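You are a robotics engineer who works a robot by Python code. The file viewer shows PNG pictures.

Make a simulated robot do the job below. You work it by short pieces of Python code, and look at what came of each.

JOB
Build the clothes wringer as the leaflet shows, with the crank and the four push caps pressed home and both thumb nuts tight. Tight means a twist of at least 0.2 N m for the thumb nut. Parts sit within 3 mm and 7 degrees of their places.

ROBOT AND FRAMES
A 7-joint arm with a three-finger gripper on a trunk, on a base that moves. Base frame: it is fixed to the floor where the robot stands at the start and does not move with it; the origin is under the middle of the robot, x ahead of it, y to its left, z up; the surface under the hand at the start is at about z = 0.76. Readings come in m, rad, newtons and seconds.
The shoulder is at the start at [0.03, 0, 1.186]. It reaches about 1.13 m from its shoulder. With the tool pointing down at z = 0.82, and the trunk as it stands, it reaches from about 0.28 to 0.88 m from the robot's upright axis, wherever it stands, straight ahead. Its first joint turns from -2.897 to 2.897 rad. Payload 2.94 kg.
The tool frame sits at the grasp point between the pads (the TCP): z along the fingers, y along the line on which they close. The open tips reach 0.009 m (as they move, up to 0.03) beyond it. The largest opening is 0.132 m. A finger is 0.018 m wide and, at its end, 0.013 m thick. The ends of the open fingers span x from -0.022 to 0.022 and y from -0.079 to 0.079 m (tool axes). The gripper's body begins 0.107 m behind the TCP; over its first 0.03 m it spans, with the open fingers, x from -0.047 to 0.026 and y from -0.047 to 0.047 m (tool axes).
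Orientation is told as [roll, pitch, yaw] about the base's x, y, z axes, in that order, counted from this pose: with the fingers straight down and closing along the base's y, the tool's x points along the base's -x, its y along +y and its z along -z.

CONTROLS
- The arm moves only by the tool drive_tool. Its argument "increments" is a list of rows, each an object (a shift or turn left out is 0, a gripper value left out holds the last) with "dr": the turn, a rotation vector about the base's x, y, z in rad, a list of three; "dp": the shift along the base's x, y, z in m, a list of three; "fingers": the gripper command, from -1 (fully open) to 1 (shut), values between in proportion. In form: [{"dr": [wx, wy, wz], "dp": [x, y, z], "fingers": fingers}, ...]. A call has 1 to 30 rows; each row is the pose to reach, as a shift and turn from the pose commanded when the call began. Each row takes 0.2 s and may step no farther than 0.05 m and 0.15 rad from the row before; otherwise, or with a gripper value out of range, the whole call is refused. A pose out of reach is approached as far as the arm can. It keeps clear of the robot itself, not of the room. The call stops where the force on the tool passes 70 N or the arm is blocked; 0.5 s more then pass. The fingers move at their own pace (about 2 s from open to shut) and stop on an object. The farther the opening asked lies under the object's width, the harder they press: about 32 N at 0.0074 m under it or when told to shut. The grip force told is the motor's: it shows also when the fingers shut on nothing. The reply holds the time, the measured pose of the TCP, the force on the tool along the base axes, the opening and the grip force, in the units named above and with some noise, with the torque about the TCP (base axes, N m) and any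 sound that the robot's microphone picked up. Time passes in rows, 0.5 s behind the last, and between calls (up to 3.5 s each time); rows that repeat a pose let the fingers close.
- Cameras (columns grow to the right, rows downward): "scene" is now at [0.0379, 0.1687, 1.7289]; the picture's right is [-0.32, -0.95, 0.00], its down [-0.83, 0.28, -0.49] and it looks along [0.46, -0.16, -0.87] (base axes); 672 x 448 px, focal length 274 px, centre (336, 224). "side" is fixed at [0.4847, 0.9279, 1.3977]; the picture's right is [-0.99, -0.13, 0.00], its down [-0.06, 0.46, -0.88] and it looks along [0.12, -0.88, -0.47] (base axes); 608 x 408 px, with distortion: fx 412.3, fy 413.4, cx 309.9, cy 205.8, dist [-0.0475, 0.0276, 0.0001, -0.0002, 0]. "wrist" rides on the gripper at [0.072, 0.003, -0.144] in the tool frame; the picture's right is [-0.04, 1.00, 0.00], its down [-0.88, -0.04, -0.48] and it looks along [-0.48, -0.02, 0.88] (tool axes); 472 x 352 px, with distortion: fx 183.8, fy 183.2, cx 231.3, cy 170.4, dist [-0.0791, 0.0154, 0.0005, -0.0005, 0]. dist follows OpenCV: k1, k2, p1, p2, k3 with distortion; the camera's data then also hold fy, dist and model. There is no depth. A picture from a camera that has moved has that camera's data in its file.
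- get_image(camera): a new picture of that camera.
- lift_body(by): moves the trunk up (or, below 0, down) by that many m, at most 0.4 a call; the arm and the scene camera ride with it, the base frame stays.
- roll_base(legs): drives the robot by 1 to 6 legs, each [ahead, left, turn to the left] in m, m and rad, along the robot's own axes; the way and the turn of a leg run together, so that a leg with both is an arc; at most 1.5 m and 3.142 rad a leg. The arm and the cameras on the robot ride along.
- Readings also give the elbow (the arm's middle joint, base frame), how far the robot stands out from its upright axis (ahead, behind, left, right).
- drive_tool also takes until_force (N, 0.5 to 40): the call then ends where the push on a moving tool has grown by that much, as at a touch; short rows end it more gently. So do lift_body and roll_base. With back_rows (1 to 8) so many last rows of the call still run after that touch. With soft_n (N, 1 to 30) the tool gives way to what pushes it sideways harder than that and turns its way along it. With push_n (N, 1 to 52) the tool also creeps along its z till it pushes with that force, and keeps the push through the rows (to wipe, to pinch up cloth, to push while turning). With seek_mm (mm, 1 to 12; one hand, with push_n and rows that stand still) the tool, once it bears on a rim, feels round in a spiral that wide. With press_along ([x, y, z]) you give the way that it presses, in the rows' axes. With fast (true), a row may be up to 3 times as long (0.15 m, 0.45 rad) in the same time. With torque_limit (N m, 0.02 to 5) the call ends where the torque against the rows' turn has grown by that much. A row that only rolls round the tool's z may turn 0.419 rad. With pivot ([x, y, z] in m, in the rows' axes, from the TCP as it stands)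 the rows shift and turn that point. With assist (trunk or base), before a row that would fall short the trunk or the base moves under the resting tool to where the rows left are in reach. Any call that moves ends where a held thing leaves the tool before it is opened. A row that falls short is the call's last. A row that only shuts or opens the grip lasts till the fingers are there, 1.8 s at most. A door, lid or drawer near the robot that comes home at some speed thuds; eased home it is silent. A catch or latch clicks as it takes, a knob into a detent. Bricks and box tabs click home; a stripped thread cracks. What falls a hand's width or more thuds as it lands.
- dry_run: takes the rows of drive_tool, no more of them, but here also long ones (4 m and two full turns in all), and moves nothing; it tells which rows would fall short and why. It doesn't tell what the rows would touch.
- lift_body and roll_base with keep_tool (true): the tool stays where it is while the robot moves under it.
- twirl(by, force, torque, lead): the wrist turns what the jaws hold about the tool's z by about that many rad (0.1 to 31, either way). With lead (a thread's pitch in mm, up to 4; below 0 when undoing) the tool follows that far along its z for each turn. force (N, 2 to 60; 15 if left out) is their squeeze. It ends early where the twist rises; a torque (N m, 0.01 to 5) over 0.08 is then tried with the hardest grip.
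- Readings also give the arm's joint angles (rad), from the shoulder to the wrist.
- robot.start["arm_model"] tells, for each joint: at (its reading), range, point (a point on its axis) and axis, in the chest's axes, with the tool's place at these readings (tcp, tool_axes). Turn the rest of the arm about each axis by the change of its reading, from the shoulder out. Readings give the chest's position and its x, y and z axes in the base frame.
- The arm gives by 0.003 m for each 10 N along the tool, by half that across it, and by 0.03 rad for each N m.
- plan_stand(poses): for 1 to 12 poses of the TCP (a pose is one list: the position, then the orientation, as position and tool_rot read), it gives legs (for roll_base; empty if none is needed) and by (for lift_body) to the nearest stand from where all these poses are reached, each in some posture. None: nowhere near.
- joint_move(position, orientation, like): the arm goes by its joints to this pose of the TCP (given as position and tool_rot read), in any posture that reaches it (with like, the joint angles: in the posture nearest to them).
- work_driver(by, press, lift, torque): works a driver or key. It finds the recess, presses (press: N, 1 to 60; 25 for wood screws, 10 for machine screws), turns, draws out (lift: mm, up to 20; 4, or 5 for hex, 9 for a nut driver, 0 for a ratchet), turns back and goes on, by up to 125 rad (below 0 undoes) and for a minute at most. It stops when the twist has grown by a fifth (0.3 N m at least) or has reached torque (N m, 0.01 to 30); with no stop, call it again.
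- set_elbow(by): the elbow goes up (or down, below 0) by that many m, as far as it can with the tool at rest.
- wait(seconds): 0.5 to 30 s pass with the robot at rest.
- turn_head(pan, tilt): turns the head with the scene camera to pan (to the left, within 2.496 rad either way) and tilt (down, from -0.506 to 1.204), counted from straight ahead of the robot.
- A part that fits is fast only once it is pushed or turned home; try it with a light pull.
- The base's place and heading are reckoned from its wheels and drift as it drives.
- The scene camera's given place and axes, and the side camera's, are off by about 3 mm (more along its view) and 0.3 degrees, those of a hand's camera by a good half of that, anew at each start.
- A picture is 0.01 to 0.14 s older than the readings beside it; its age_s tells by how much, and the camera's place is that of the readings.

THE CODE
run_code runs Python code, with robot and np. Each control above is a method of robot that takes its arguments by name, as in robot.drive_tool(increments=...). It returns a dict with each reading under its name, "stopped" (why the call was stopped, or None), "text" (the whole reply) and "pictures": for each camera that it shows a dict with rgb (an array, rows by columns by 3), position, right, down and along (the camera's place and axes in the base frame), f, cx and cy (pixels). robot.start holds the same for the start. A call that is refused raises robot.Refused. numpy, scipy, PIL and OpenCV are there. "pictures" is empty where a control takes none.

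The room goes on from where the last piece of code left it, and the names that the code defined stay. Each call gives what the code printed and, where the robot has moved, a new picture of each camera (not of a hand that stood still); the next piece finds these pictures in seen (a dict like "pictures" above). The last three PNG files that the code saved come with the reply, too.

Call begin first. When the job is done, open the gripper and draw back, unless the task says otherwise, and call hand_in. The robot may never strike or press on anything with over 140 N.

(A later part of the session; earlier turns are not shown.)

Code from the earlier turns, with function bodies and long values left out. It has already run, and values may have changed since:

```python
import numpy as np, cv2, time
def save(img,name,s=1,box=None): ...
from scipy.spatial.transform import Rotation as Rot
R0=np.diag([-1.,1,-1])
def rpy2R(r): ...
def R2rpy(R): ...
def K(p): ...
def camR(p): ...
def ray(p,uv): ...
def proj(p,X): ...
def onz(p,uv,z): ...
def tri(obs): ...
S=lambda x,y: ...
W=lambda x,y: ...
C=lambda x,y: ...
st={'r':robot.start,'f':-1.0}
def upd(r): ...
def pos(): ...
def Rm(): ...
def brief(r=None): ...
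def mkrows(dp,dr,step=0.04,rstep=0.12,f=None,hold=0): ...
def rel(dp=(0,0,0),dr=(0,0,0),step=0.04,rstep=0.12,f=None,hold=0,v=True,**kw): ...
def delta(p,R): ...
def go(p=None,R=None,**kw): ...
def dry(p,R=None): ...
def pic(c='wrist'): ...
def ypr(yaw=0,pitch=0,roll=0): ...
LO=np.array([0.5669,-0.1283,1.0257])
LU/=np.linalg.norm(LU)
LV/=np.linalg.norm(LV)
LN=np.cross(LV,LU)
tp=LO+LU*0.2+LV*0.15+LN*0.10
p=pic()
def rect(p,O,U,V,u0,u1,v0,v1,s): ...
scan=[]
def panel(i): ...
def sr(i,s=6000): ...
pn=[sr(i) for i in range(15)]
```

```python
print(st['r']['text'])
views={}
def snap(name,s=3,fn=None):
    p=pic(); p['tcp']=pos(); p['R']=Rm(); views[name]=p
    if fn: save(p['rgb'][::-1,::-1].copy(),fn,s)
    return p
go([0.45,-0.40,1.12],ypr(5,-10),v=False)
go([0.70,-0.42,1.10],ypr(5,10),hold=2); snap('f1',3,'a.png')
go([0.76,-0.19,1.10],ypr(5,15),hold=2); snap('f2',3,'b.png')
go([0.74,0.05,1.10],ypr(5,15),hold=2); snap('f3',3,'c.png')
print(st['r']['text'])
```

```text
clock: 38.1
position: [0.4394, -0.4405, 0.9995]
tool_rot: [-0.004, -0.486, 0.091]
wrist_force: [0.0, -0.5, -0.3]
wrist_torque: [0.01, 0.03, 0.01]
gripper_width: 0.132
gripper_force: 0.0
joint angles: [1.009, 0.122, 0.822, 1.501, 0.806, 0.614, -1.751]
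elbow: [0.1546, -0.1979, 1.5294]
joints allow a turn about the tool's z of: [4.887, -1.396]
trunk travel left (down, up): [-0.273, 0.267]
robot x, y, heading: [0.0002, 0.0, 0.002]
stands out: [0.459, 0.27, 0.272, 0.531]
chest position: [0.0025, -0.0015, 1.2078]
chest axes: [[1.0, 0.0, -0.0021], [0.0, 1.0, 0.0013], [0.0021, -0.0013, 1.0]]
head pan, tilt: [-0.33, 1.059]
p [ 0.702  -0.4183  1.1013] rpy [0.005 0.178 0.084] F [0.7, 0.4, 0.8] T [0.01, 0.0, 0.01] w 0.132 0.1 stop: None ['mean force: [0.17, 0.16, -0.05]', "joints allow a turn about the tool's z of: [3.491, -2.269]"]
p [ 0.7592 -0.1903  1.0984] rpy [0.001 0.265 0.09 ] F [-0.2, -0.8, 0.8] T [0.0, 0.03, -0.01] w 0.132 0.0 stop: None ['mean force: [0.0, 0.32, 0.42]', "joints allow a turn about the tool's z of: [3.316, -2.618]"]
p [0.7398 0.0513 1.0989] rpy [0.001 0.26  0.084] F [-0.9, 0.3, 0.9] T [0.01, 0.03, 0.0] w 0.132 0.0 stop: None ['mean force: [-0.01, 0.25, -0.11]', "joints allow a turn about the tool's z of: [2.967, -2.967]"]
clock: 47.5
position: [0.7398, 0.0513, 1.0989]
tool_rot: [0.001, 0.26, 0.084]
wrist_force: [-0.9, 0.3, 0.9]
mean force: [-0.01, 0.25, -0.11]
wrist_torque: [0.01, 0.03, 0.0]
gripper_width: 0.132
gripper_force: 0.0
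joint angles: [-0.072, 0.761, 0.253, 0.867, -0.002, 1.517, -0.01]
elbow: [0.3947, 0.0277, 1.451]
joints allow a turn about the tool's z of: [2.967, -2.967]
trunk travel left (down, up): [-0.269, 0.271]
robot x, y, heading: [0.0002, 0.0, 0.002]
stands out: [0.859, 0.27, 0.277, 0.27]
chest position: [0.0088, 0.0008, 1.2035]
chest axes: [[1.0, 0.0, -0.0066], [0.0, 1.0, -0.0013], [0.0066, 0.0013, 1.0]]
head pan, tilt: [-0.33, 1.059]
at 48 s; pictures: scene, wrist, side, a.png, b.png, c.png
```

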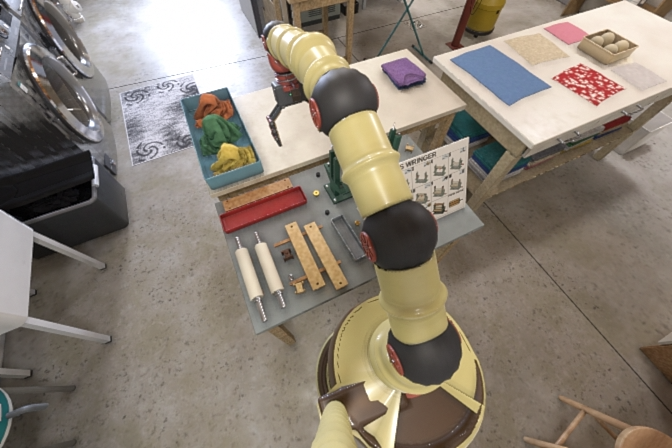

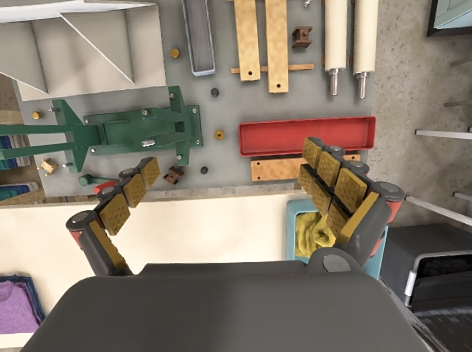

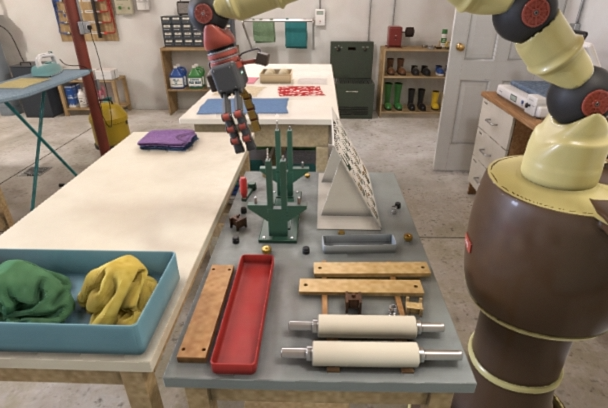

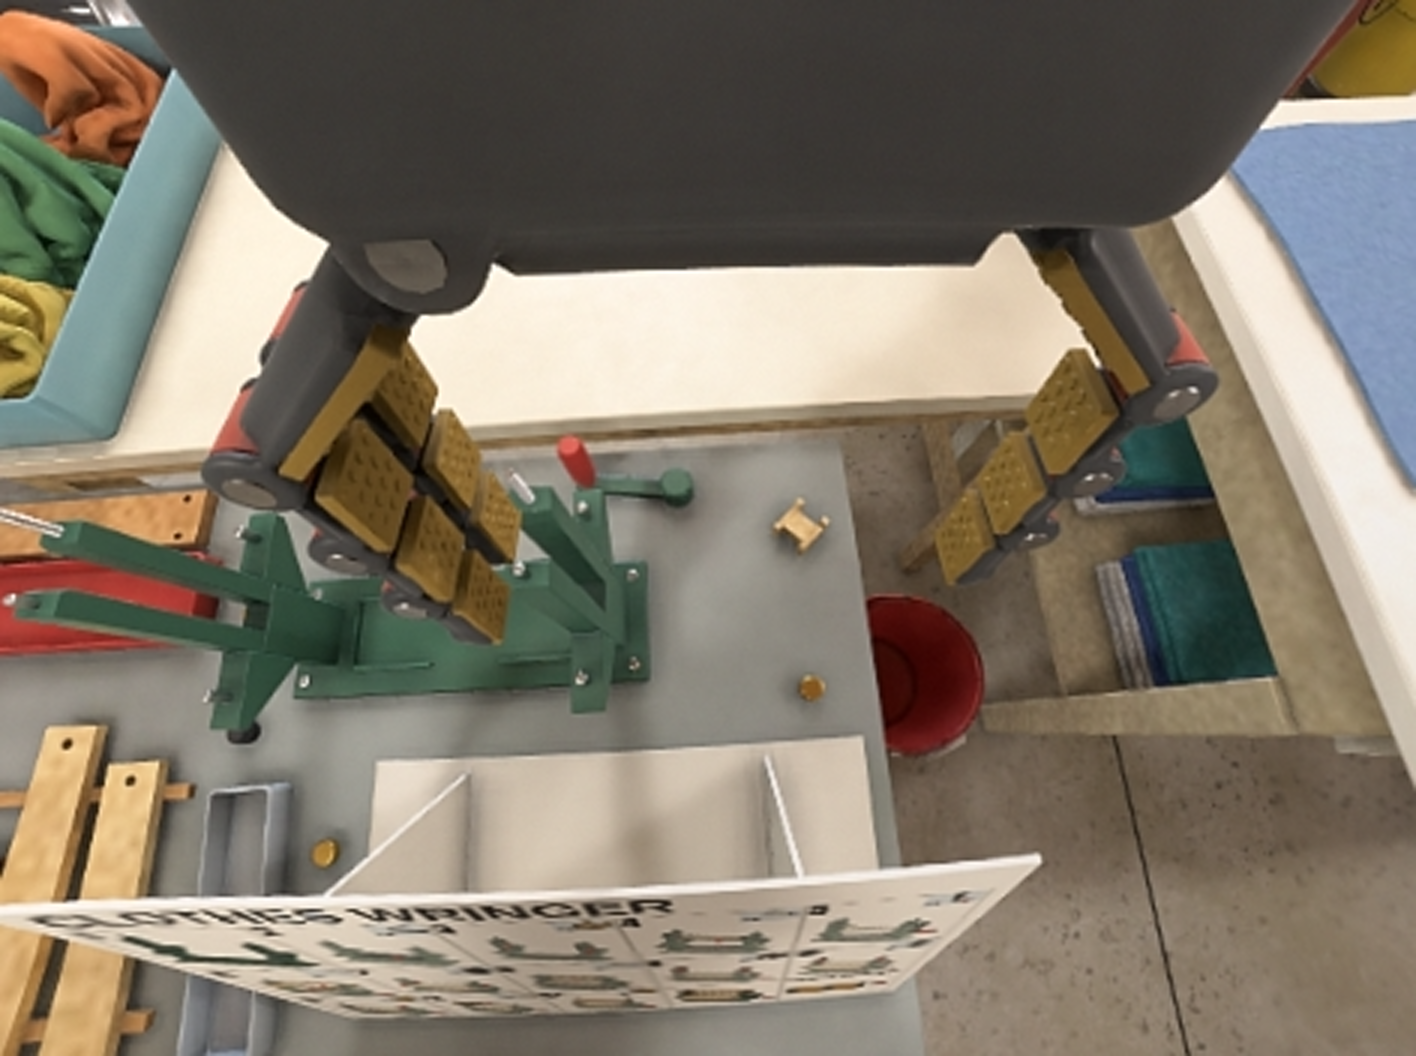

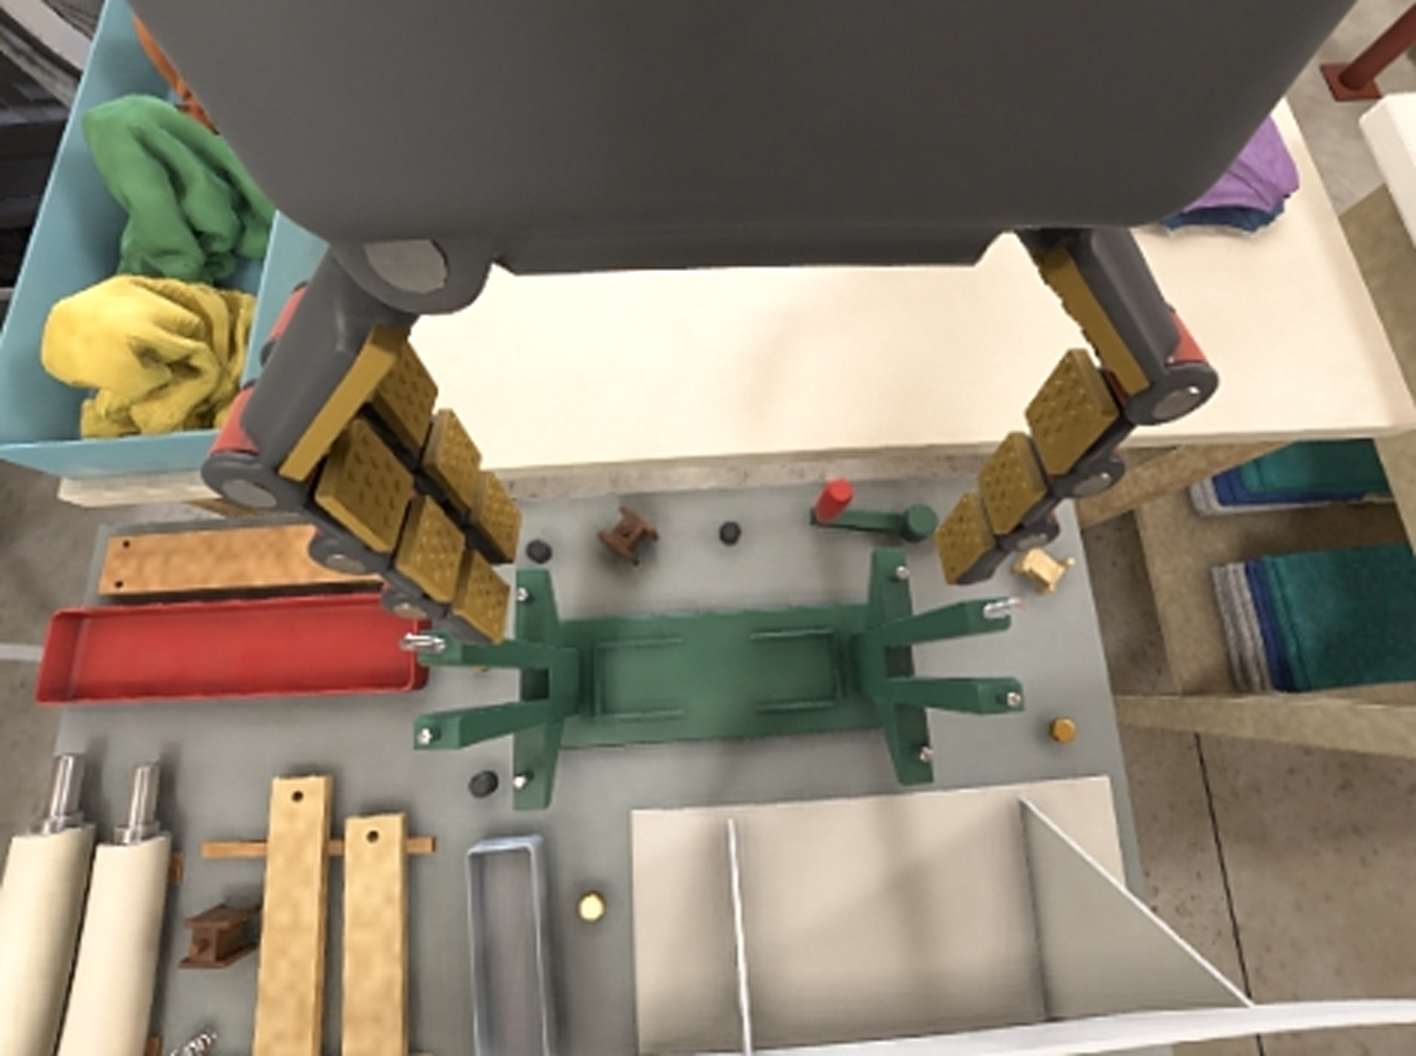

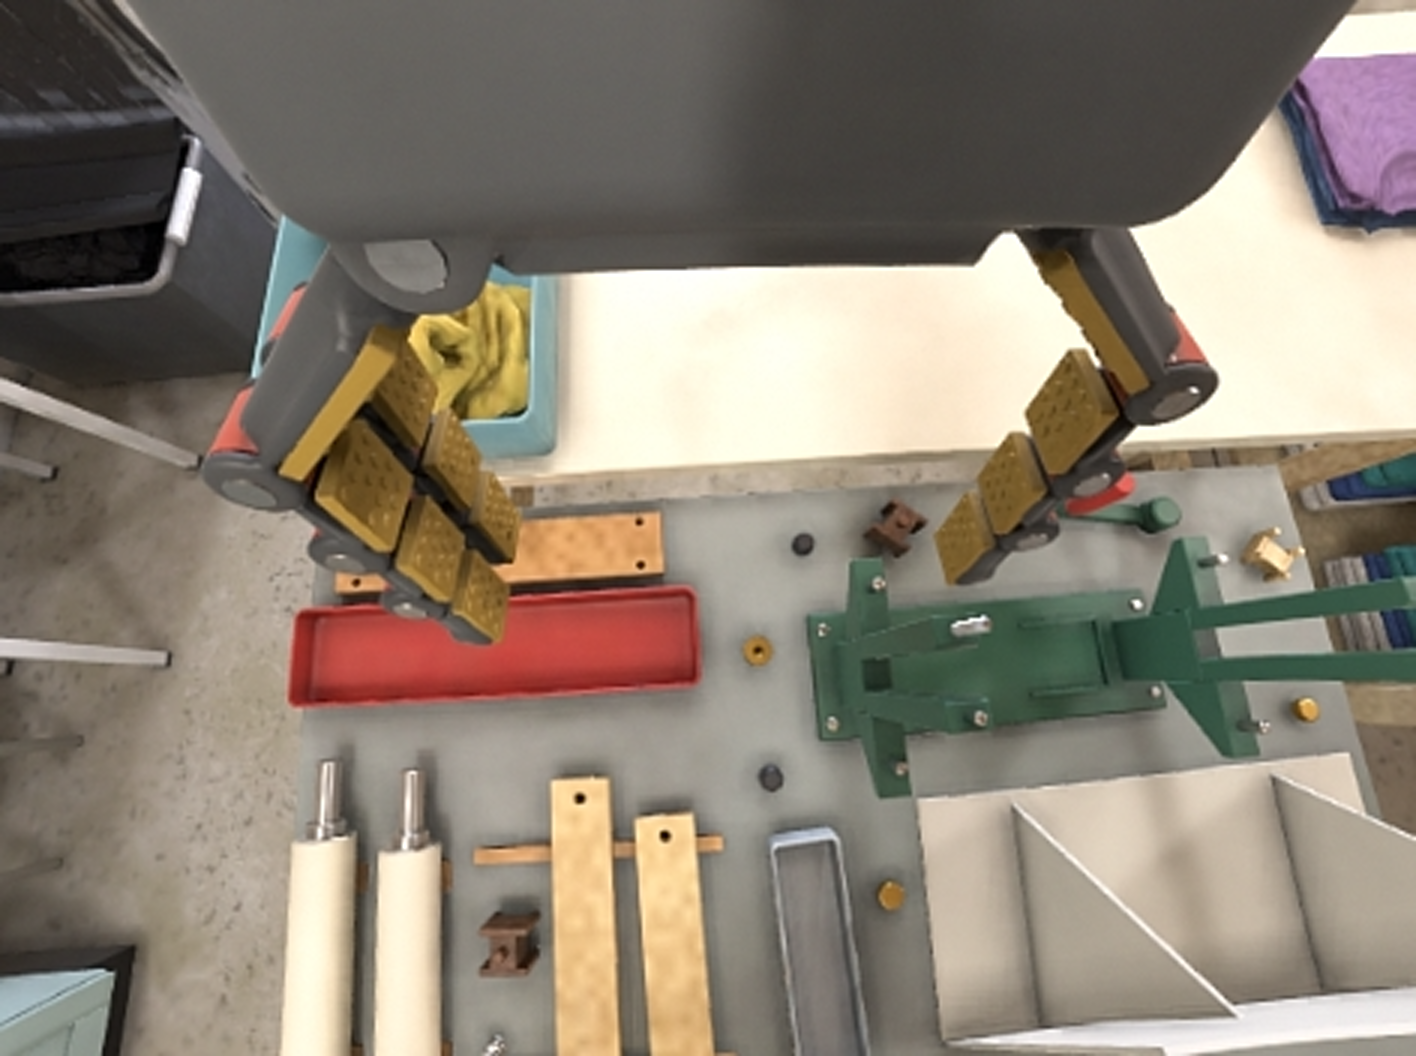

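```python
for i in range(5):
    r=upd(robot.wait(seconds=0.5)); p=pic(); 
    print(r['position'],r['tool_rot'],r['joint angles'],r['mean force'] if 'mean force' in r else None,p['position'],p['right'],p['along'])
print(r.keys())
print(robot.get_image(camera='wrist')['text'])
p=pic();p2=pic();print(p['position'],p2['position'],np.abs(p['rgb'].astype(int)-p2['rgb']).mean())
```

```text
[0.7398, 0.0515, 1.0988] [0.001, 0.26, 0.084] [-0.072, 0.759, 0.253, 0.867, -0.002, 1.517, -0.01] [0.13, -0.33, -0.31] [0.7065 0.0518 1.2565] [-0.0419  0.999  -0.0111] [ 0.2333 -0.001  -0.9724]
[0.7398, 0.0515, 1.0988] [0.001, 0.26, 0.084] [-0.072, 0.761, 0.253, 0.867, -0.002, 1.517, -0.01] [-0.09, -0.31, -0.24] [0.7065 0.0517 1.2564] [-0.0419  0.9991 -0.0111] [ 0.2333 -0.001  -0.9724]
[0.7398, 0.0515, 1.0988] [0.001, 0.26, 0.084] [-0.072, 0.761, 0.253, 0.867, -0.002, 1.517, -0.01] [-0.16, 0.3, -0.1] [0.7065 0.0517 1.2564] [-0.0418  0.9991 -0.0111] [ 0.2333 -0.001  -0.9724]
[0.7398, 0.0515, 1.0988] [0.001, 0.26, 0.084] [-0.072, 0.761, 0.253, 0.867, -0.002, 1.517, -0.01] [-0.36, -0.25, -0.28] [0.7065 0.0517 1.2565] [-0.0418  0.9991 -0.0111] [ 0.2333 -0.0009 -0.9724]
[0.7398, 0.0515, 1.0988] [0.001, 0.26, 0.084] [-0.072, 0.761, 0.253, 0.867, -0.002, 1.517, -0.01] [-0.05, 0.18, -0.52] [0.7065 0.0517 1.2565] [-0.0418  0.9991 -0.0111] [ 0.2333 -0.001  -0.9724]
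dict_keys(['stopped', 'text', 'clock', 'position', 'tool_rot', 'wrist_force', 'mean force', 'wrist_torque', 'gripper_width', 'gripper_force', 'joint angles', 'elbow', 'trunk travel left (down, up)', 'robot x, y, heading', 'stands out', 'chest position', 'chest axes', 'head pan, tilt', 'pictures'])
taken
[0.7065 0.0517 1.2565] [0.7065 0.0517 1.2565] 13.401619478685157
at 50 s; pictures: scene, wrist, side
```

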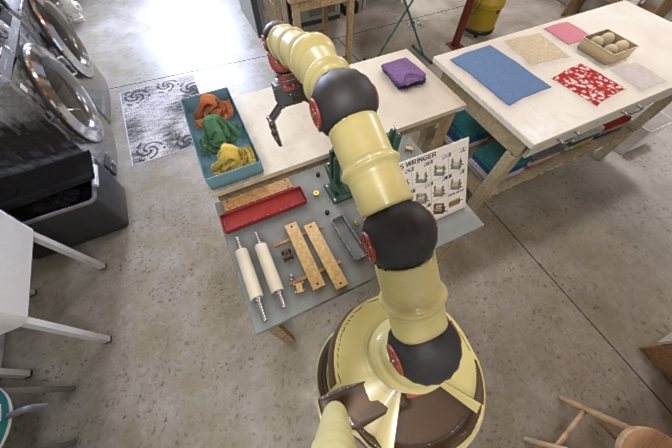

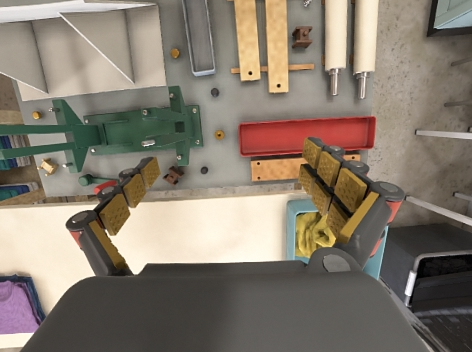

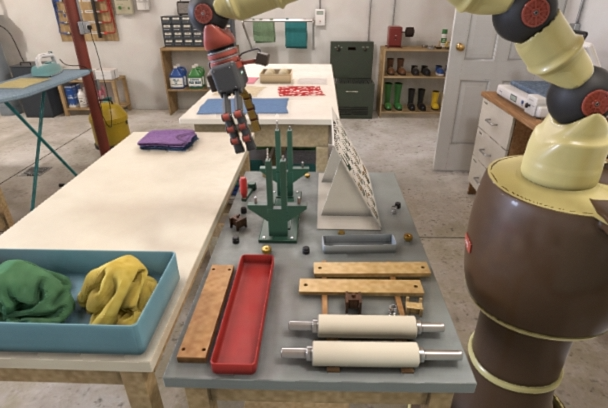

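```python
go([0.55,0.18,1.05],ypr(0,0),v=False)
cal=[]
def look(p,R,name=None,fn=None,s=3):
    go(p,R,hold=2,v=False); q=snap(name or 'v%d'%len(views),s,fn); cal.append(q); return q
look([0.52,0.18,0.92],ypr(0,10),'p1','a.png')
look([0.42,0.20,0.87],ypr(0,10),'p2','b.png')
look([0.48,0.05,0.88],ypr(0,10),'p3','c.png')
for yaw in (40,80,120,150,60,-40,-80,-120,-150,-60):
    c=np.array([0.46,0.16,0.88])
    if yaw==-40: go(c,ypr(10),v=False)
    look(c,ypr(yaw,0),'y%d'%yaw)
look([0.46,0.16,0.95],ypr(0,0),'y0')
brief()
```

```text
p [0.4586 0.1607 0.9495] rpy [ 0.001 -0.006  0.003] F [0.3, 0.7, -0.4] T [-0.04, 0.02, -0.03] w 0.132 0.2 stop: None ['mean force: [0.29, -0.2, 0.44]', "joints allow a turn about the tool's z of: [2.618, -3.316]"]
at 83 s; pictures: scene, wrist, side, a.png, b.png, c.png
```

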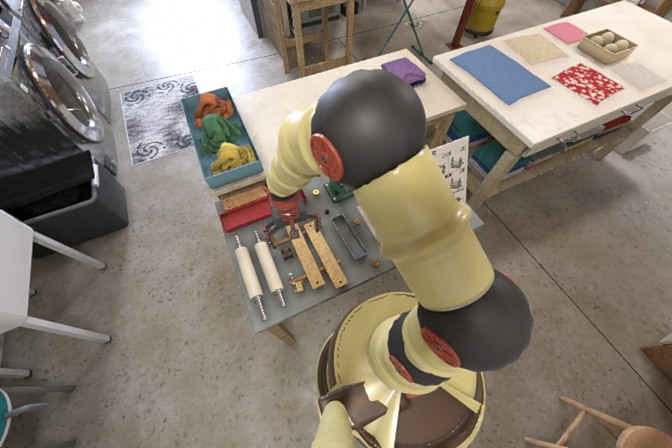

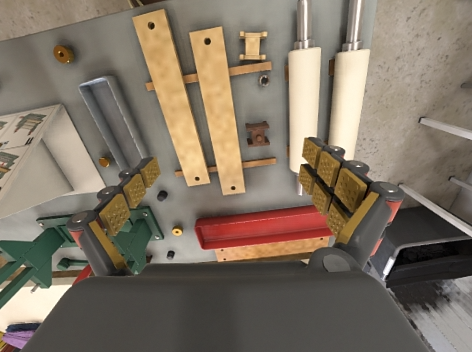

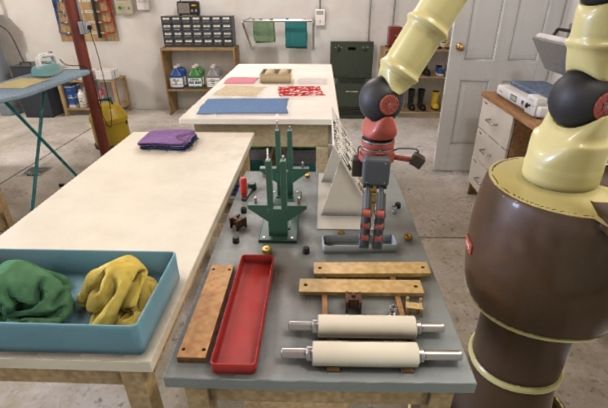

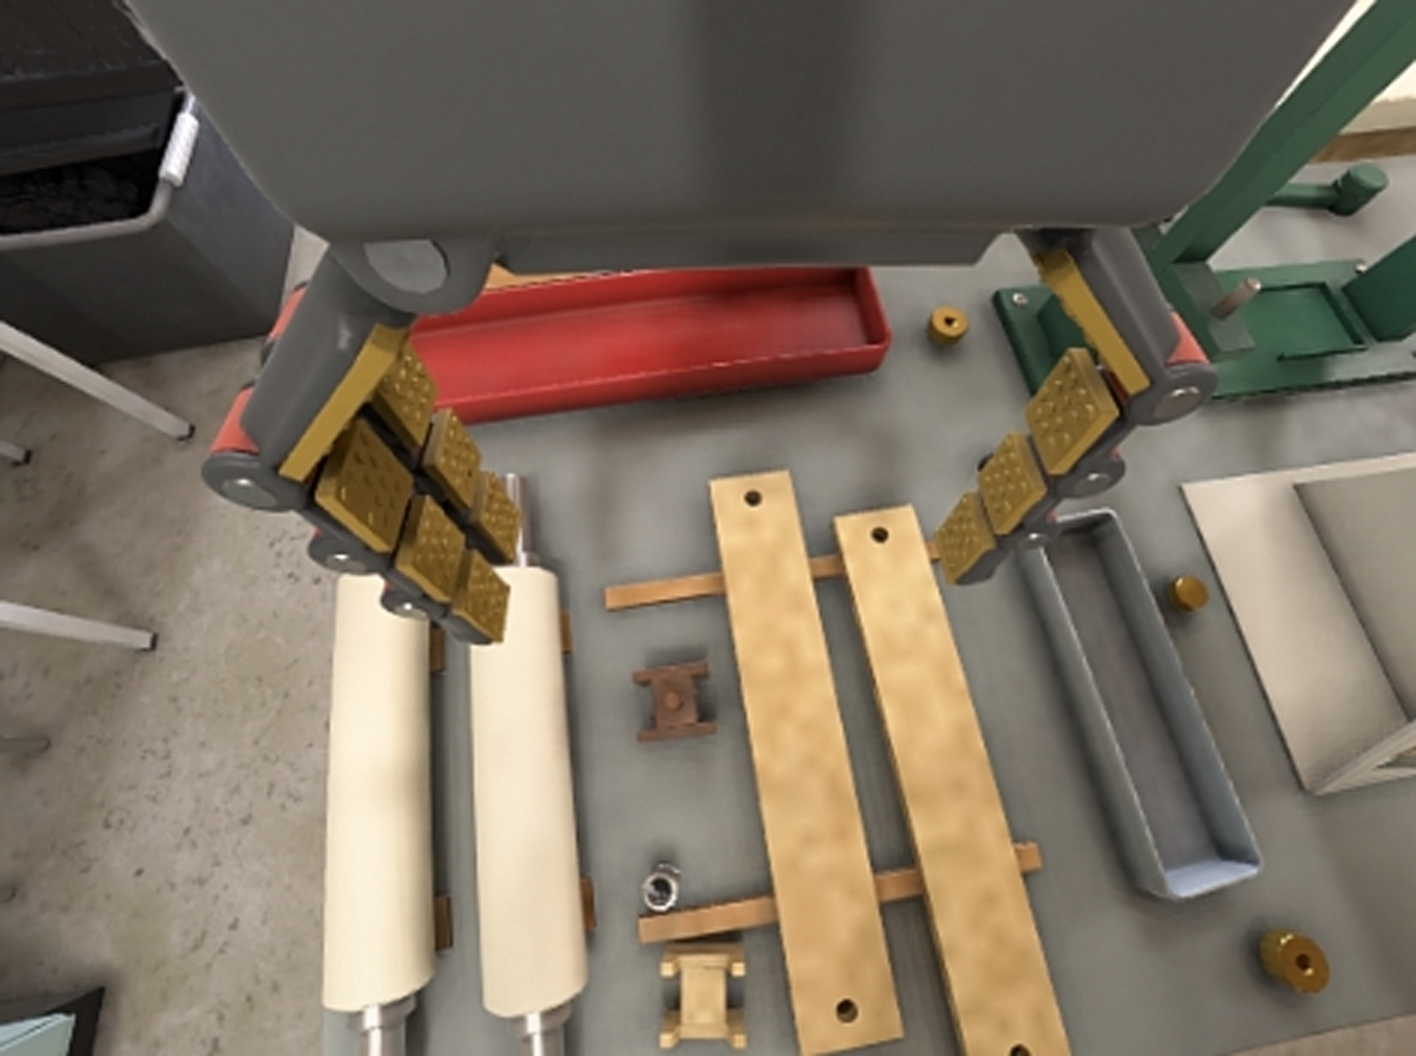

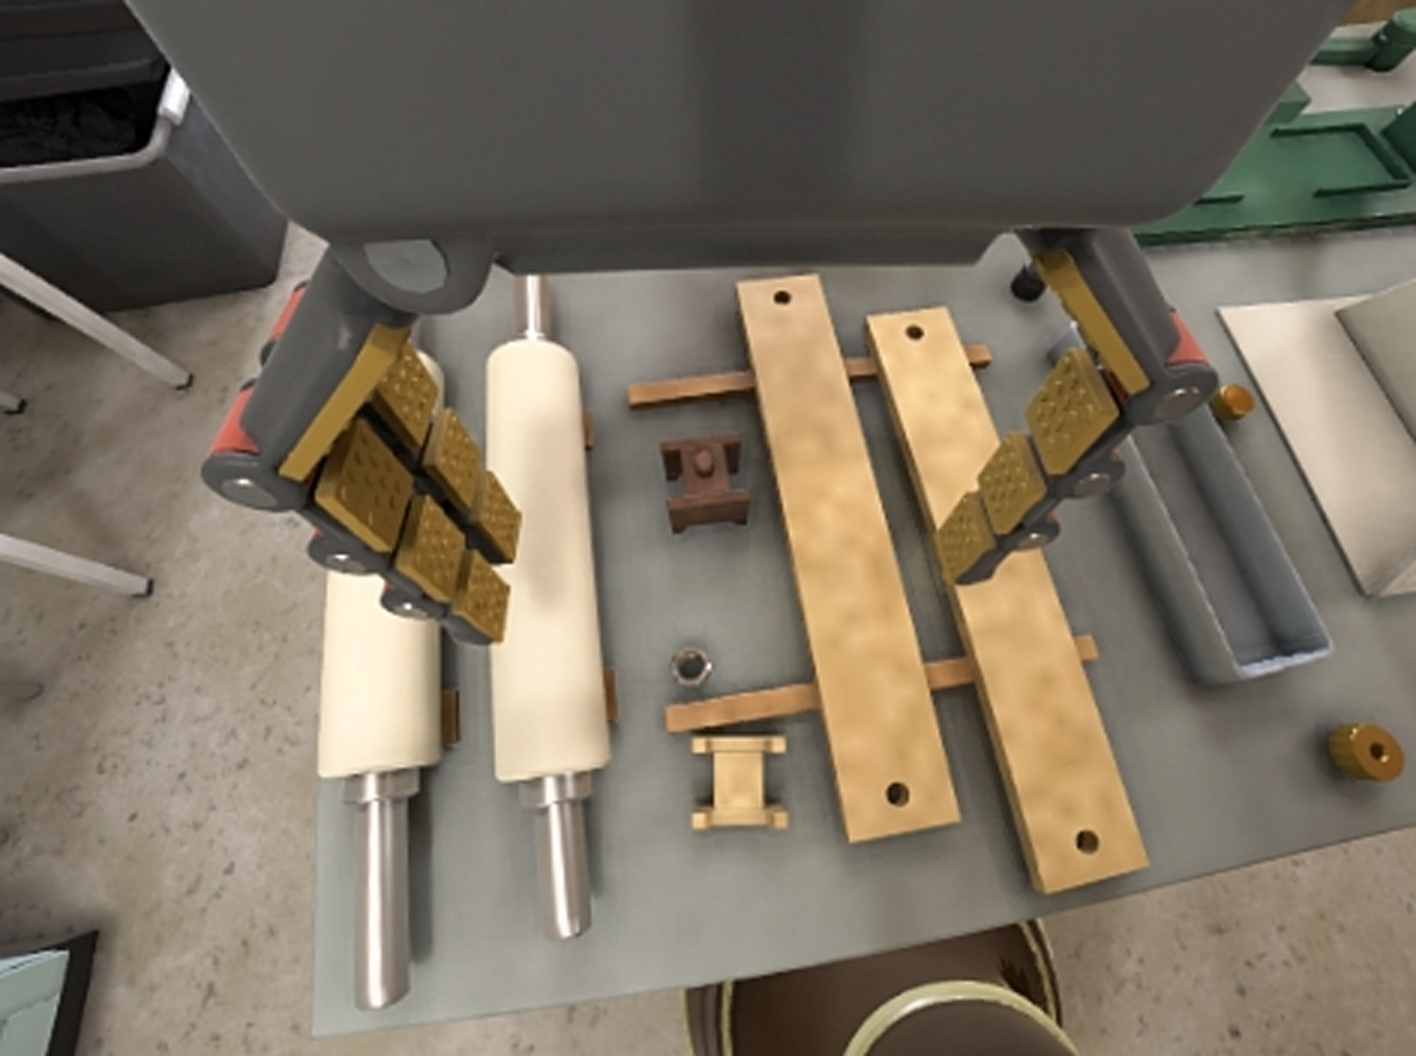

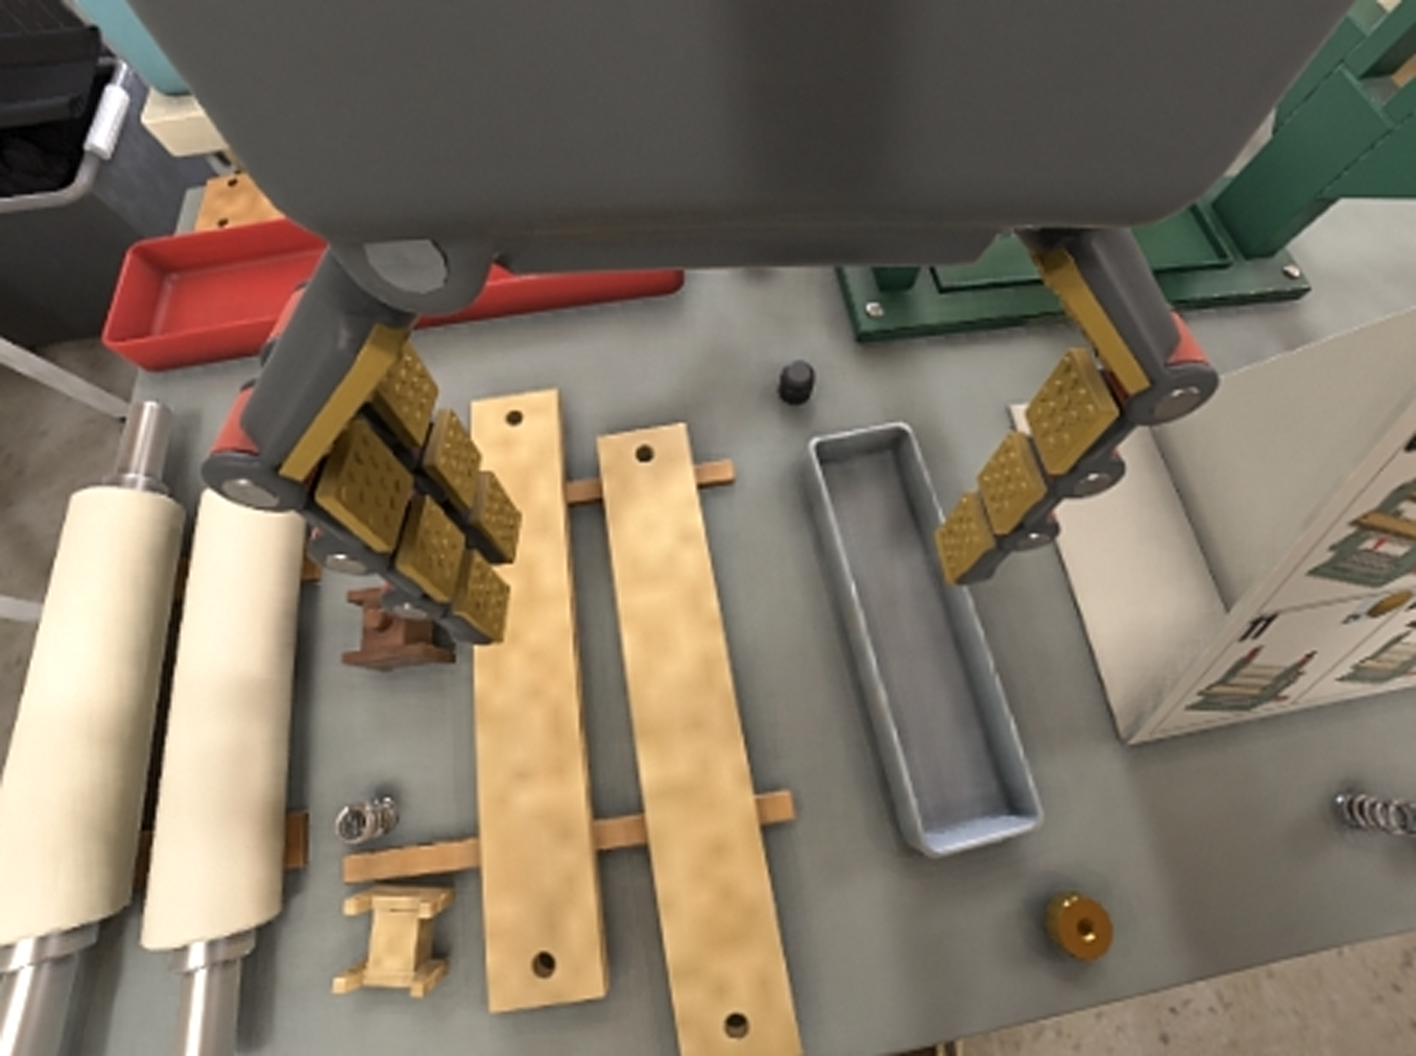

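```python
V=views
H0={}
for n,o in dict(
 h1=[(V['p1'],W(752,497)),(V['p2'],W(782,297)),(V['p3'],W(513,417))],
 h2=[(V['p1'],W(879,534)),(V['p2'],W(914,332)),(V['p3'],W(644,453))],
 h3=[(V['p1'],W(846,1009)),(V['p2'],W(897,794)),(V['p3'],W(543,964))],
 h4=[(V['p2'],W(1087,841)),(V['p3'],W(736,1024))],
 ).items():
    X,e=tri(o);H0[n]=X;print(n,X,e)
# mask of the gripper
ims=np.array([cv2.GaussianBlur(q['rgb'],(0,0),1).astype(np.float32) for q in cal])
gm=np.zeros((352,472),np.uint8)
for poly in ([(130,0),(1350,0),(1300,90),(1190,230),(1185,310),(1230,370),(1130,490),(1060,560),(955,600),(920,540),(1020,370),(1050,340),(1000,260),(980,280),(505,285),(480,320),(430,325),(535,515),(520,660),(450,650),(370,610),(300,565),(190,490),(200,420),(270,280),(250,200)],):
    cv2.fillPoly(gm,[np.round([W(*q) for q in poly]).astype(np.int32)],1)
gm[280:,:]=np.maximum(gm[280:,:],0)
def holecen(q,X,r=0.009):
    # centre of dark hole in a plane z=X[2]
    s=8000
    im=rect(q,X,np.array([1.,0,0]),np.array([0,1.,0]),-r,r,-r,r,s).astype(np.float32).sum(2)
    bg=np.median(im); lo=im.min()
    if lo>0.55*bg: return None
    m=(im<bg*0.72).astype(np.uint8)
    n,lab,stt,cen=cv2.connectedComponentsWithStats(m)
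    iy,ix=np.unravel_index(im.argmin(),im.shape); k=lab[iy,ix]
    if stt[k,4]>im.size*0.3 or stt[k,4]<im.size*0.04: return None
    c=cen[k]/s-r
    return proj(q,X+[c[0],c[1],0])[0],np.sqrt(stt[k,4]/np.pi)/s*2
obs=[]
for i,q in enumerate(cal):
    for j,(n,X) in enumerate(H0.items()):
        u=proj(q,X)[0]
        if (X-q['position'])@q['along']<0.05 or not(8<u[0]<464 and 8<u[1]<344) or gm[int(u[1]),int(u[0])]: continue
        c=holecen(q,X)
        if c is None: continue
        obs.append((i,j,c[0])); print(i,n,c[0],c[0]-u,round(c[1],4))
```

```text
h1 [0.5997 0.1579 0.7789] [array([-0.3, -0.6]), array([0.5, 0.2]), array([-0.2,  0.5])]
h2 [0.5742 0.0865 0.7786] [array([-0.3, -0.6]), array([0.6, 0.2]), array([-0.3,  0.3])]
h3 [0.3422 0.1294 0.7776] [array([-0.2, -1.1]), array([0.8, 1.1]), array([-0.6, -0.1])]
h4 [0.3178 0.0513 0.7798] [array([0.7, 0.9]), array([-0.4, -1.1])]
0 h1 [220.4363 185.4408] [0.0317 0.4041] 0.01
0 h2 [178.1648 173.203 ] [0.1332 0.4317] 0.0099
0 h3 [189.2093  14.4611] [0.0296 0.5785] 0.0099
1 h1 [210.7066 252.252 ] [-0.4541 -0.2373] 0.0101
1 h2 [166.5927 240.6125] [-0.6452 -0.304 ] 0.0101
1 h3 [172.2269  86.7169] [-0.8622 -1.0889] 0.0099
1 h4 [109.0166  70.8541] [-0.6438 -1.0313] 0.0097
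2 h1 [300.0466 212.1649] [-0.0652 -0.6897] 0.0096
2 h2 [256.5936 200.2062] [ 0.1915 -0.4514] 0.01
2 h3 [290.2306  29.8661] [ 0.4751 -0.0128] 0.01
2 h4 [225.925    9.5617] [0.2865 0.6623] 0.0095
3 h1 [180.0668 197.943 ] [0.6153 0.4256] 0.01
3 h3 [274.3458  40.041 ] [1.1517 1.6537] 0.0099
4 h1 [136.7985 151.1644] [-0.0168  1.5335] 0.0097
4 h2 [131.3445  97.7267] [0.1389 2.247 ] 0.01
4 h3 [314.7916  91.0096] [-0.7125  2.4984] 0.0099
5 h1 [129.5208  84.1207] [0.03   3.8796] 0.0098
5 h2 [167.6248  34.3059] [-0.2745  4.9041] 0.0098
5 h4 [358.2202 113.0698] [-2.1396  3.4742] 0.0093
6 h1 [163.0713  31.4885] [-3.2968  1.5455] 0.01
6 h3 [284.5919 183.2202] [-2.5001  0.9836] 0.0096
7 h2 [135.8075 134.4798] [0.5108 1.9978] 0.0099
7 h3 [301.6555  62.1992] [-0.1925  2.78  ] 0.0099
8 h1 [287.8555 193.3066] [-0.9822 -0.8246] 0.0098
8 h2 [244.8815 207.3558] [-1.0793 -0.8734] 0.01
8 h3 [148.4293  80.4283] [-1.593 -1.059] 0.0097
8 h4 [ 99.5395 110.6414] [-1.119 -1.222] 0.0097
9 h2 [292.3144 184.8213] [-1.7901 -0.0366] 0.0101
9 h3 [142.6325 141.1151] [-2.6943  0.1897] 0.0097
10 h1 [324.9885  72.9739] [-2.6044 -0.1623] 0.0101
10 h2 [325.1223 131.2473] [-2.4748 -0.0265] 0.0099
10 h3 [177.131  184.5548] [-2.5706  0.123 ] 0.0101
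10 h4 [195.195  221.0035] [-2.1174 -0.4523] 0.0091
11 h1 [285.7295  25.7743] [-4.4669  0.2773] 0.0099
11 h2 [321.6526  80.421 ] [-3.9097  0.3384] 0.0098
11 h3 [211.3187 201.4844] [-3.4589  0.7387] 0.0095
11 h4 [244.9041 226.6196] [-2.9941  0.1696] 0.0091
12 h2 [268.8239 200.4191] [-1.8342 -0.5823] 0.0098
12 h3 [140.4678 112.4688] [-2.4729 -0.953 ] 0.0098
12 h4 [111.3409 152.615 ] [-1.9612 -1.1565] 0.0095
13 h1 [232.719  187.6698] [-0.5694  0.09  ] 0.0101
13 h2 [196.7346 178.3433] [-0.5603  0.1813] 0.0099
13 h3 [206.9833  40.9502] [-0.3423  0.4126] 0.0098
13 h4 [150.7154  25.1786] [-0.1711  0.4952] 0.0097
at 83 s; pictures: none, as the robot has not moved
```

```python
from scipy.optimize import least_squares
def corr(q,he):
    q=dict(q); R=camR(q); 
    q['position']=np.array(q['position'])+R@he[:3]
    R=R@Rot.from_rotvec(he[3:6]).as_matrix()
    q['right'],q['down'],q['along']=R.T
    if len(he)>6:
        q['f']=q['f']*(1+he[6]);q['fy']=q['fy']*(1+he[6]);q['cx']=q['cx']+he[7];q['cy']=q['cy']+he[8]
    return q
def fit(nhe):
    def res(x):
        he=x[:nhe];X=x[nhe:].reshape(-1,3)
        cs=[corr(q,he) for q in cal]
        return np.concatenate([proj(cs[i],X[j])[0]-u for i,j,u in obs])
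    s=least_squares(res,np.r_[np.zeros(nhe),np.array(list(H0.values())).ravel()],x_scale='jac',loss='soft_l1',f_scale=0.3)
    cov=np.linalg.inv(s.jac.T@s.jac)*np.mean(s.fun**2)
    print(s.x[:nhe],np.sqrt(np.diag(cov))[:nhe]);X=s.x[nhe:].reshape(-1,3);print(X,np.sqrt(np.mean(s.fun**2)))
    print(np.linalg.norm(X[0]-X[2]),np.linalg.norm(X[1]-X[3]))
    return s
s6=fit(6);s9=fit(9)
for (i,j,u),e in zip(obs,s6.fun.reshape(-1,2)): print(i,j,e.round(2),end=' | ')
for q in cal[:14:3]: print(q['R'].T@(q['position']-q['tcp']), (q['R'].T@camR(q))[:,2])
```

```text
[ 0.0012  0.0007 -0.0029  0.0011  0.0056 -0.0072] [0.0014 0.0017 0.0024 0.0036 0.0048 0.0037]
[[0.5993 0.1613 0.7807]
 [0.5732 0.0899 0.7821]
 [0.3416 0.1308 0.7818]
 [0.3176 0.0526 0.7825]] 0.49469313846961543
0.2595178471141841 0.25829000763064414
[-0.0006 -0.0001  0.0033  0.0094  0.0033 -0.0059 -0.0225 -1.6677 -2.0219] [0.0018 0.0018 0.0045 0.0059 0.0045 0.0036 0.0131 1.1601 1.7356]
[[0.599  0.1614 0.7812]
 [0.5732 0.0899 0.7823]
 [0.3415 0.1308 0.7817]
 [0.3172 0.0524 0.7823]] 0.45812276071029395
0.2593960241005876 0.2587142883936617
0 0 [ 0.09 -0.69] | 0 1 [-0.17 -1.  ] | 0 2 [-0.01 -1.49] | 1 0 [ 0.16 -0.26] | 1 1 [ 0.07 -0.01] | 1 2 [0.15 0.31] | 1 3 [0.23 0.16] | 2 0 [-0.31  0.75] | 2 1 [-0.04  0.45] | 2 2 [-0.17  0.15] | 2 3 [-0.02 -0.27] | 3 0 [-0.52  0.26] | 3 2 [-0.9  -0.01] | 4 0 [-0.15  0.17] | 4 1 [0.   0.22] | 4 2 [-0.02  0.21] | 5 0 [-1.28 -1.16] | 5 1 [-1.04 -0.96] | 5 3 [-0.5 -0.7] | 6 0 [0.57 1.38] | 6 2 [0.09 1.1 ] | 7 1 [-0.16 -0.35] | 7 2 [ 0.05 -0.43] | 8 0 [0.3  0.11] | 8 1 [0.19 0.39] | 8 2 [0.11 0.07] | 8 3 [-0.07  0.12] | 9 1 [-0.13 -0.54] | 9 2 [ 0.12 -0.79] | 10 0 [-0.71 -0.41] | 10 1 [-0.72  0.06] | 10 2 [-0.35  0.15] | 10 3 [-0.44  0.31] | 11 0 [0.27 0.31] | 11 1 [-0.12  0.78] | 11 2 [0.55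 0.17] | 11 3 [0.22 0.21] | 12 1 [ 0.46 -0.02] | 12 2 [0.36 0.05] | 12 3 [0.22 0.13] | 13 0 [ 0.45 -0.08] | 13 1 [ 0.43 -0.22] | 13 2 [ 0.28 -0.44] | 13 3 [ 0.31 -0.59] | [ 0.072   0.004  -0.1441] [-0.4753 -0.0192  0.8796]
[ 0.0713  0.0056 -0.1456] [-0.4738 -0.0217  0.8804]
[ 0.0746  0.0038 -0.1455] [-0.4763 -0.0225  0.879 ]
[ 0.0716  0.0022 -0.1461] [-0.4765 -0.0186  0.879 ]
[ 0.0727  0.0024 -0.1445] [-0.4756 -0.0214  0.8794]
at 83 s; pictures: none, as the robot has not moved
```

```python
for q in cal: print(q['R'].T@(q['position']-q['tcp']), Rot.from_matrix(camR(cal[0]).T@cal[0]['R']@q['R'].T@camR(q)).as_rotvec(),q['age_s'])
go([0.50,0.12,0.90],ypr(20,5),hold=2)
for i in range(4):
    q=pic(); print(q['position'],q['along'],q['right'],q['age_s'],[holecen(q,X)[0] for X in list(H0.values())[:3]])
    r=upd(robot.wait(seconds=0.5)); print(r['clock'],r['position'],r['tool_rot'])
```

```text
[ 0.072   0.004  -0.1441] [ 0. -0.  0.] 0.094
[ 0.0737  0.0019 -0.1463] [-0.0009 -0.0004  0.0041] 0.075
[ 0.072   0.0038 -0.1445] [ 0.0017 -0.0004  0.0015] 0.089
[ 0.0713  0.0056 -0.1456] [ 0.0015 -0.0026  0.0004] 0.085
[ 0.0729  0.0044 -0.1449] [ 0.0009 -0.0028  0.0008] 0.064
[ 0.0714  0.0043 -0.1447] [-0.0007 -0.0019  0.0052] 0.093
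[ 0.0746  0.0038 -0.1455] [-0.0014 -0.0033  0.0009] 0.074
[ 0.074  0.004 -0.144] [-0.0013 -0.003   0.001 ] 0.067
[ 0.0713  0.0036 -0.1445] [-0.0007 -0.0017  0.0017] 0.091
[ 0.0716  0.0022 -0.1461] [-0.0014  0.0006  0.0001] 0.088
[ 0.0717  0.0053 -0.1449] [ 0.0011 -0.0024  0.0028] 0.084
[ 0.0734  0.0012 -0.1461] [-0.002  -0.0009  0.0038] 0.081
[ 0.0727  0.0024 -0.1445] [-0.0005 -0.0023  0.0005] 0.074
[ 0.0708  0.0018 -0.145 ] [ 0.0013 -0.0017  0.0019] 0.086
p [0.4987 0.1182 0.8986] rpy [-0.001  0.094  0.349] F [-0.3, 0.9, -0.4] T [0.04, 0.03, 0.01] w 0.132 0.2 stop: None ['mean force: [-0.01, -0.32, -0.15]', "joints allow a turn about the tool's z of: [2.967, -2.793]"]
[0.4432 0.102  1.0499] [ 0.3758  0.113  -0.9197] [-0.3005  0.9538 -0.0055] 0.083 [array([235.342 , 198.3302]), array([198.4032, 174.0134]), array([277.6973,  21.528 ])]
84.7 [0.4984, 0.1182, 0.8989] [-0.001, 0.094, 0.349]
[0.4428 0.102  1.0501] [ 0.3766  0.1128 -0.9195] [-0.3001  0.9539 -0.0058] 0.092 [array([235.4957, 197.9398]), array([198.5925, 173.6301]), array([277.7864,  21.2118])]
85.2 [0.4984, 0.1182, 0.8989] [-0.001, 0.094, 0.349]
[0.4428 0.102  1.0501] [ 0.3765  0.1127 -0.9195] [-0.3     0.9539 -0.0058] 0.068 [array([235.5068, 197.9505]), array([198.5707, 173.6169]), array([277.8243,  21.0478])]
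85.7 [0.4985, 0.1182, 0.8989] [-0.001, 0.094, 0.349]
[0.4428 0.102  1.0501] [ 0.3765  0.1127 -0.9195] [-0.3     0.954  -0.0058] 0.077 [array([235.5138, 197.9452]), array([198.5824, 173.6148]), array([277.8498,  21.0265])]
86.2 [0.4985, 0.1182, 0.8989] [-0.001, 0.094, 0.349]
at 86 s; pictures: scene, wrist, side
```

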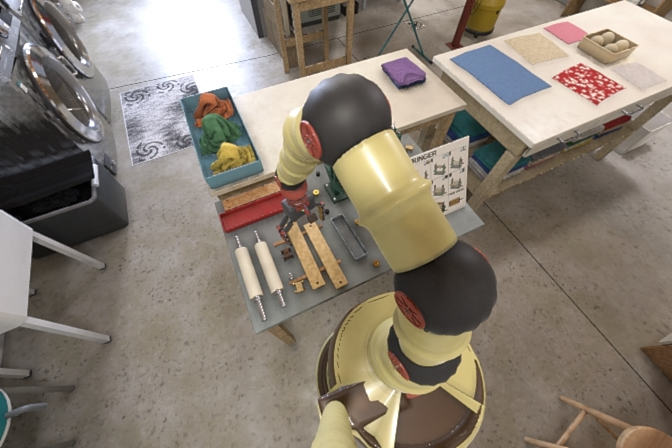

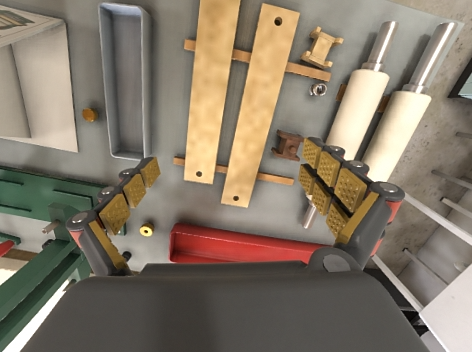

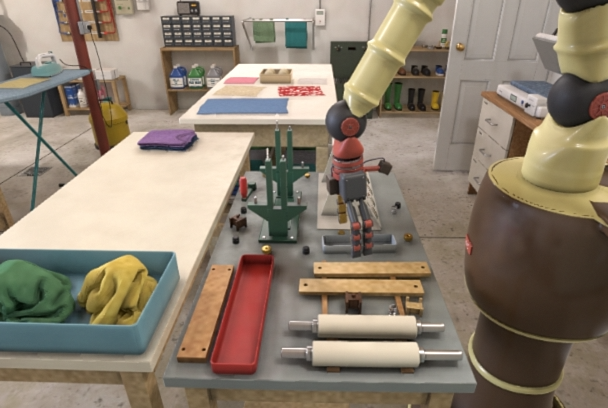

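```python
def settle(t=1.0): return upd(robot.wait(seconds=t))
def look(p,R,name=None,fn=None,s=3):
    go(p,R,v=False); settle(1.0); q=snap(name or 'v%d'%len(views),s,fn); return q
cal=[]
def tl(yaw,pitch=0,roll=0): return Rot.from_euler('z',yaw,degrees=True).as_matrix()@ypr(0,pitch,roll)
for p_,a in (([0.52,0.12,0.86],(0,10,0)),([0.46,0.12,0.95],(0,0,0)),([0.50,0.10,0.90],(0,25,15)),([0.45,0.12,0.88],(0,-20,0)),([0.47,0.12,0.86],(45,0,0)),([0.47,0.14,0.85],(90,10,0)),([0.47,0.14,0.90],(90,-15,0)),([0.45,0.14,0.88],(135,10,0)),([0.42,0.14,0.9],(160,15,0)),([0.47,0.14,0.90],(70,20,-15)),([0.47,0.12,0.86],(-30,10,-15)),([0.47,0.12,0.85],(-90,10,0)),([0.47,0.12,0.9],(-90,-15,0)),([0.45,0.12,0.88],(-135,10,0)),([0.47,0.12,0.93],(-60,20,0)),([0.47,0.12,0.93],(0,10,0))):
    cal.append(look(p_,tl(*a)))
obs=[]
H0=dict(zip(H0,s6.x[6:].reshape(-1,3)))
for i,q in enumerate(cal):
    for j,(n,X) in enumerate(H0.items()):
        u=proj(q,X)[0]
        if (X-q['position'])@q['along']<0.05 or not(10<u[0]<462 and 10<u[1]<344) or gm[int(u[1]),int(u[0])]: continue
        c=holecen(q,X,0.011)
        if c is None or abs(c[1]-0.0099)>0.0007: continue
        obs.append((i,j,c[0]))
print(len(obs))
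s6=fit(6);s9=fit(9)
for (i,j,u),e in zip(obs,s6.fun.reshape(-1,2)): print(i,j,e.round(2),end=' | ')
for q in cal: print(q['R'].T@(q['position']-q['tcp']))
```

```text
50
[ 0.0011  0.0004 -0.003   0.002   0.0047  0.0004] [0.0014 0.0012 0.0018 0.0039 0.0048 0.0047]
[[0.6001 0.1609 0.7783]
 [0.5742 0.0888 0.7788]
 [0.3398 0.1319 0.7781]
 [0.3144 0.0522 0.777 ]] 0.5003054392970294
0.2618505200327746 0.26234546143114357
[ 0.0001  0.0006 -0.0026  0.      0.0018  0.0011 -0.0026 -1.1578  0.4439] [0.0017 0.0014 0.0037 0.0086 0.0064 0.0045 0.014  1.218  2.1006]
[[0.6001 0.1609 0.7785]
 [0.5744 0.0887 0.7787]
 [0.34   0.1321 0.7784]
 [0.3147 0.0525 0.7776]] 0.49686373635831993
0.2617269508813953 0.2622174742653253
0 0 [-0.52 -0.52] | 0 1 [-0.39 -0.29] | 1 0 [ 0.18 -0.12] | 1 1 [ 0.21 -0.15] | 1 2 [ 0.49 -0.63] | 1 3 [ 0.37 -1.12] | 2 0 [-0.18 -0.16] | 2 1 [-0.33  0.08] | 2 2 [-0.59 -0.09] | 2 3 [-0.83 -0.06] | 3 0 [ 0.82 -0.4 ] | 3 1 [ 0.71 -0.08] | 4 0 [-0.43  0.16] | 4 2 [-1.65  0.2 ] | 5 1 [-0.15 -0.3 ] | 5 2 [ 0.44 -0.36] | 5 3 [ 0.17 -0.67] | 6 0 [0.07 0.02] | 6 1 [0.25 0.06] | 6 2 [-0.21  0.23] | 6 3 [-0.54  0.22] | 7 0 [-0.43 -0.1 ] | 7 1 [-0.31 -0.17] | 7 2 [-0.2   0.09] | 8 0 [0.7  0.54] | 8 1 [0.61 0.58] | 8 2 [0.52 0.36] | 9 0 [0.66 0.45] | 9 1 [0.46 0.51] | 9 2 [0.1  0.35] | 9 3 [0.03 0.65] | 10 1 [0.14 0.25] | 10 2 [-0.02  0.05] | 10 3 [-0.14  0.13] | 11 0 [1.06 0.07] | 11 2 [1.23 0.06] | 12 0 [-0.59  0.16] | 12 1 [-0.28  0.35] | 12 2 [-0.41  0.19] | 13 0 [ 0.3  -1.18] | 13 1 [ 0.28 -1.2 ] | 13 2 [ 0.15 -0.71] | 13 3 [ 0.27 -0.56] | 14 1 [-0.01 -0.37] | 14 2 [-0.73 -0.7 ] | 14 3 [-1.01 -0.44] | 15 0 [0.15 0.64] | 15 1 [0.04 0.81] | 15 2 [-0.12  0.37] | 15 3 [-0.25  0.27] | [ 0.0718  0.0038 -0.145 ]
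[ 0.0723  0.0028 -0.1444]
[ 0.0734  0.0038 -0.1428]
[ 0.0728  0.0018 -0.1433]
[ 0.0725  0.0048 -0.1438]
[ 0.0727  0.0027 -0.1444]
[ 0.072   0.0029 -0.144 ]
[ 0.0735  0.0039 -0.1443]
[ 0.0726  0.002  -0.1452]
[ 0.0747  0.0018 -0.1449]
[ 0.0733  0.0022 -0.1434]
[ 0.0736  0.0026 -0.1444]
[ 0.0728  0.0048 -0.1445]
[ 0.0704  0.0022 -0.145 ]
[ 0.0715  0.0033 -0.1435]
[ 0.0721  0.003  -0.144 ]
at 136 s; pictures: scene, wrist, side
```

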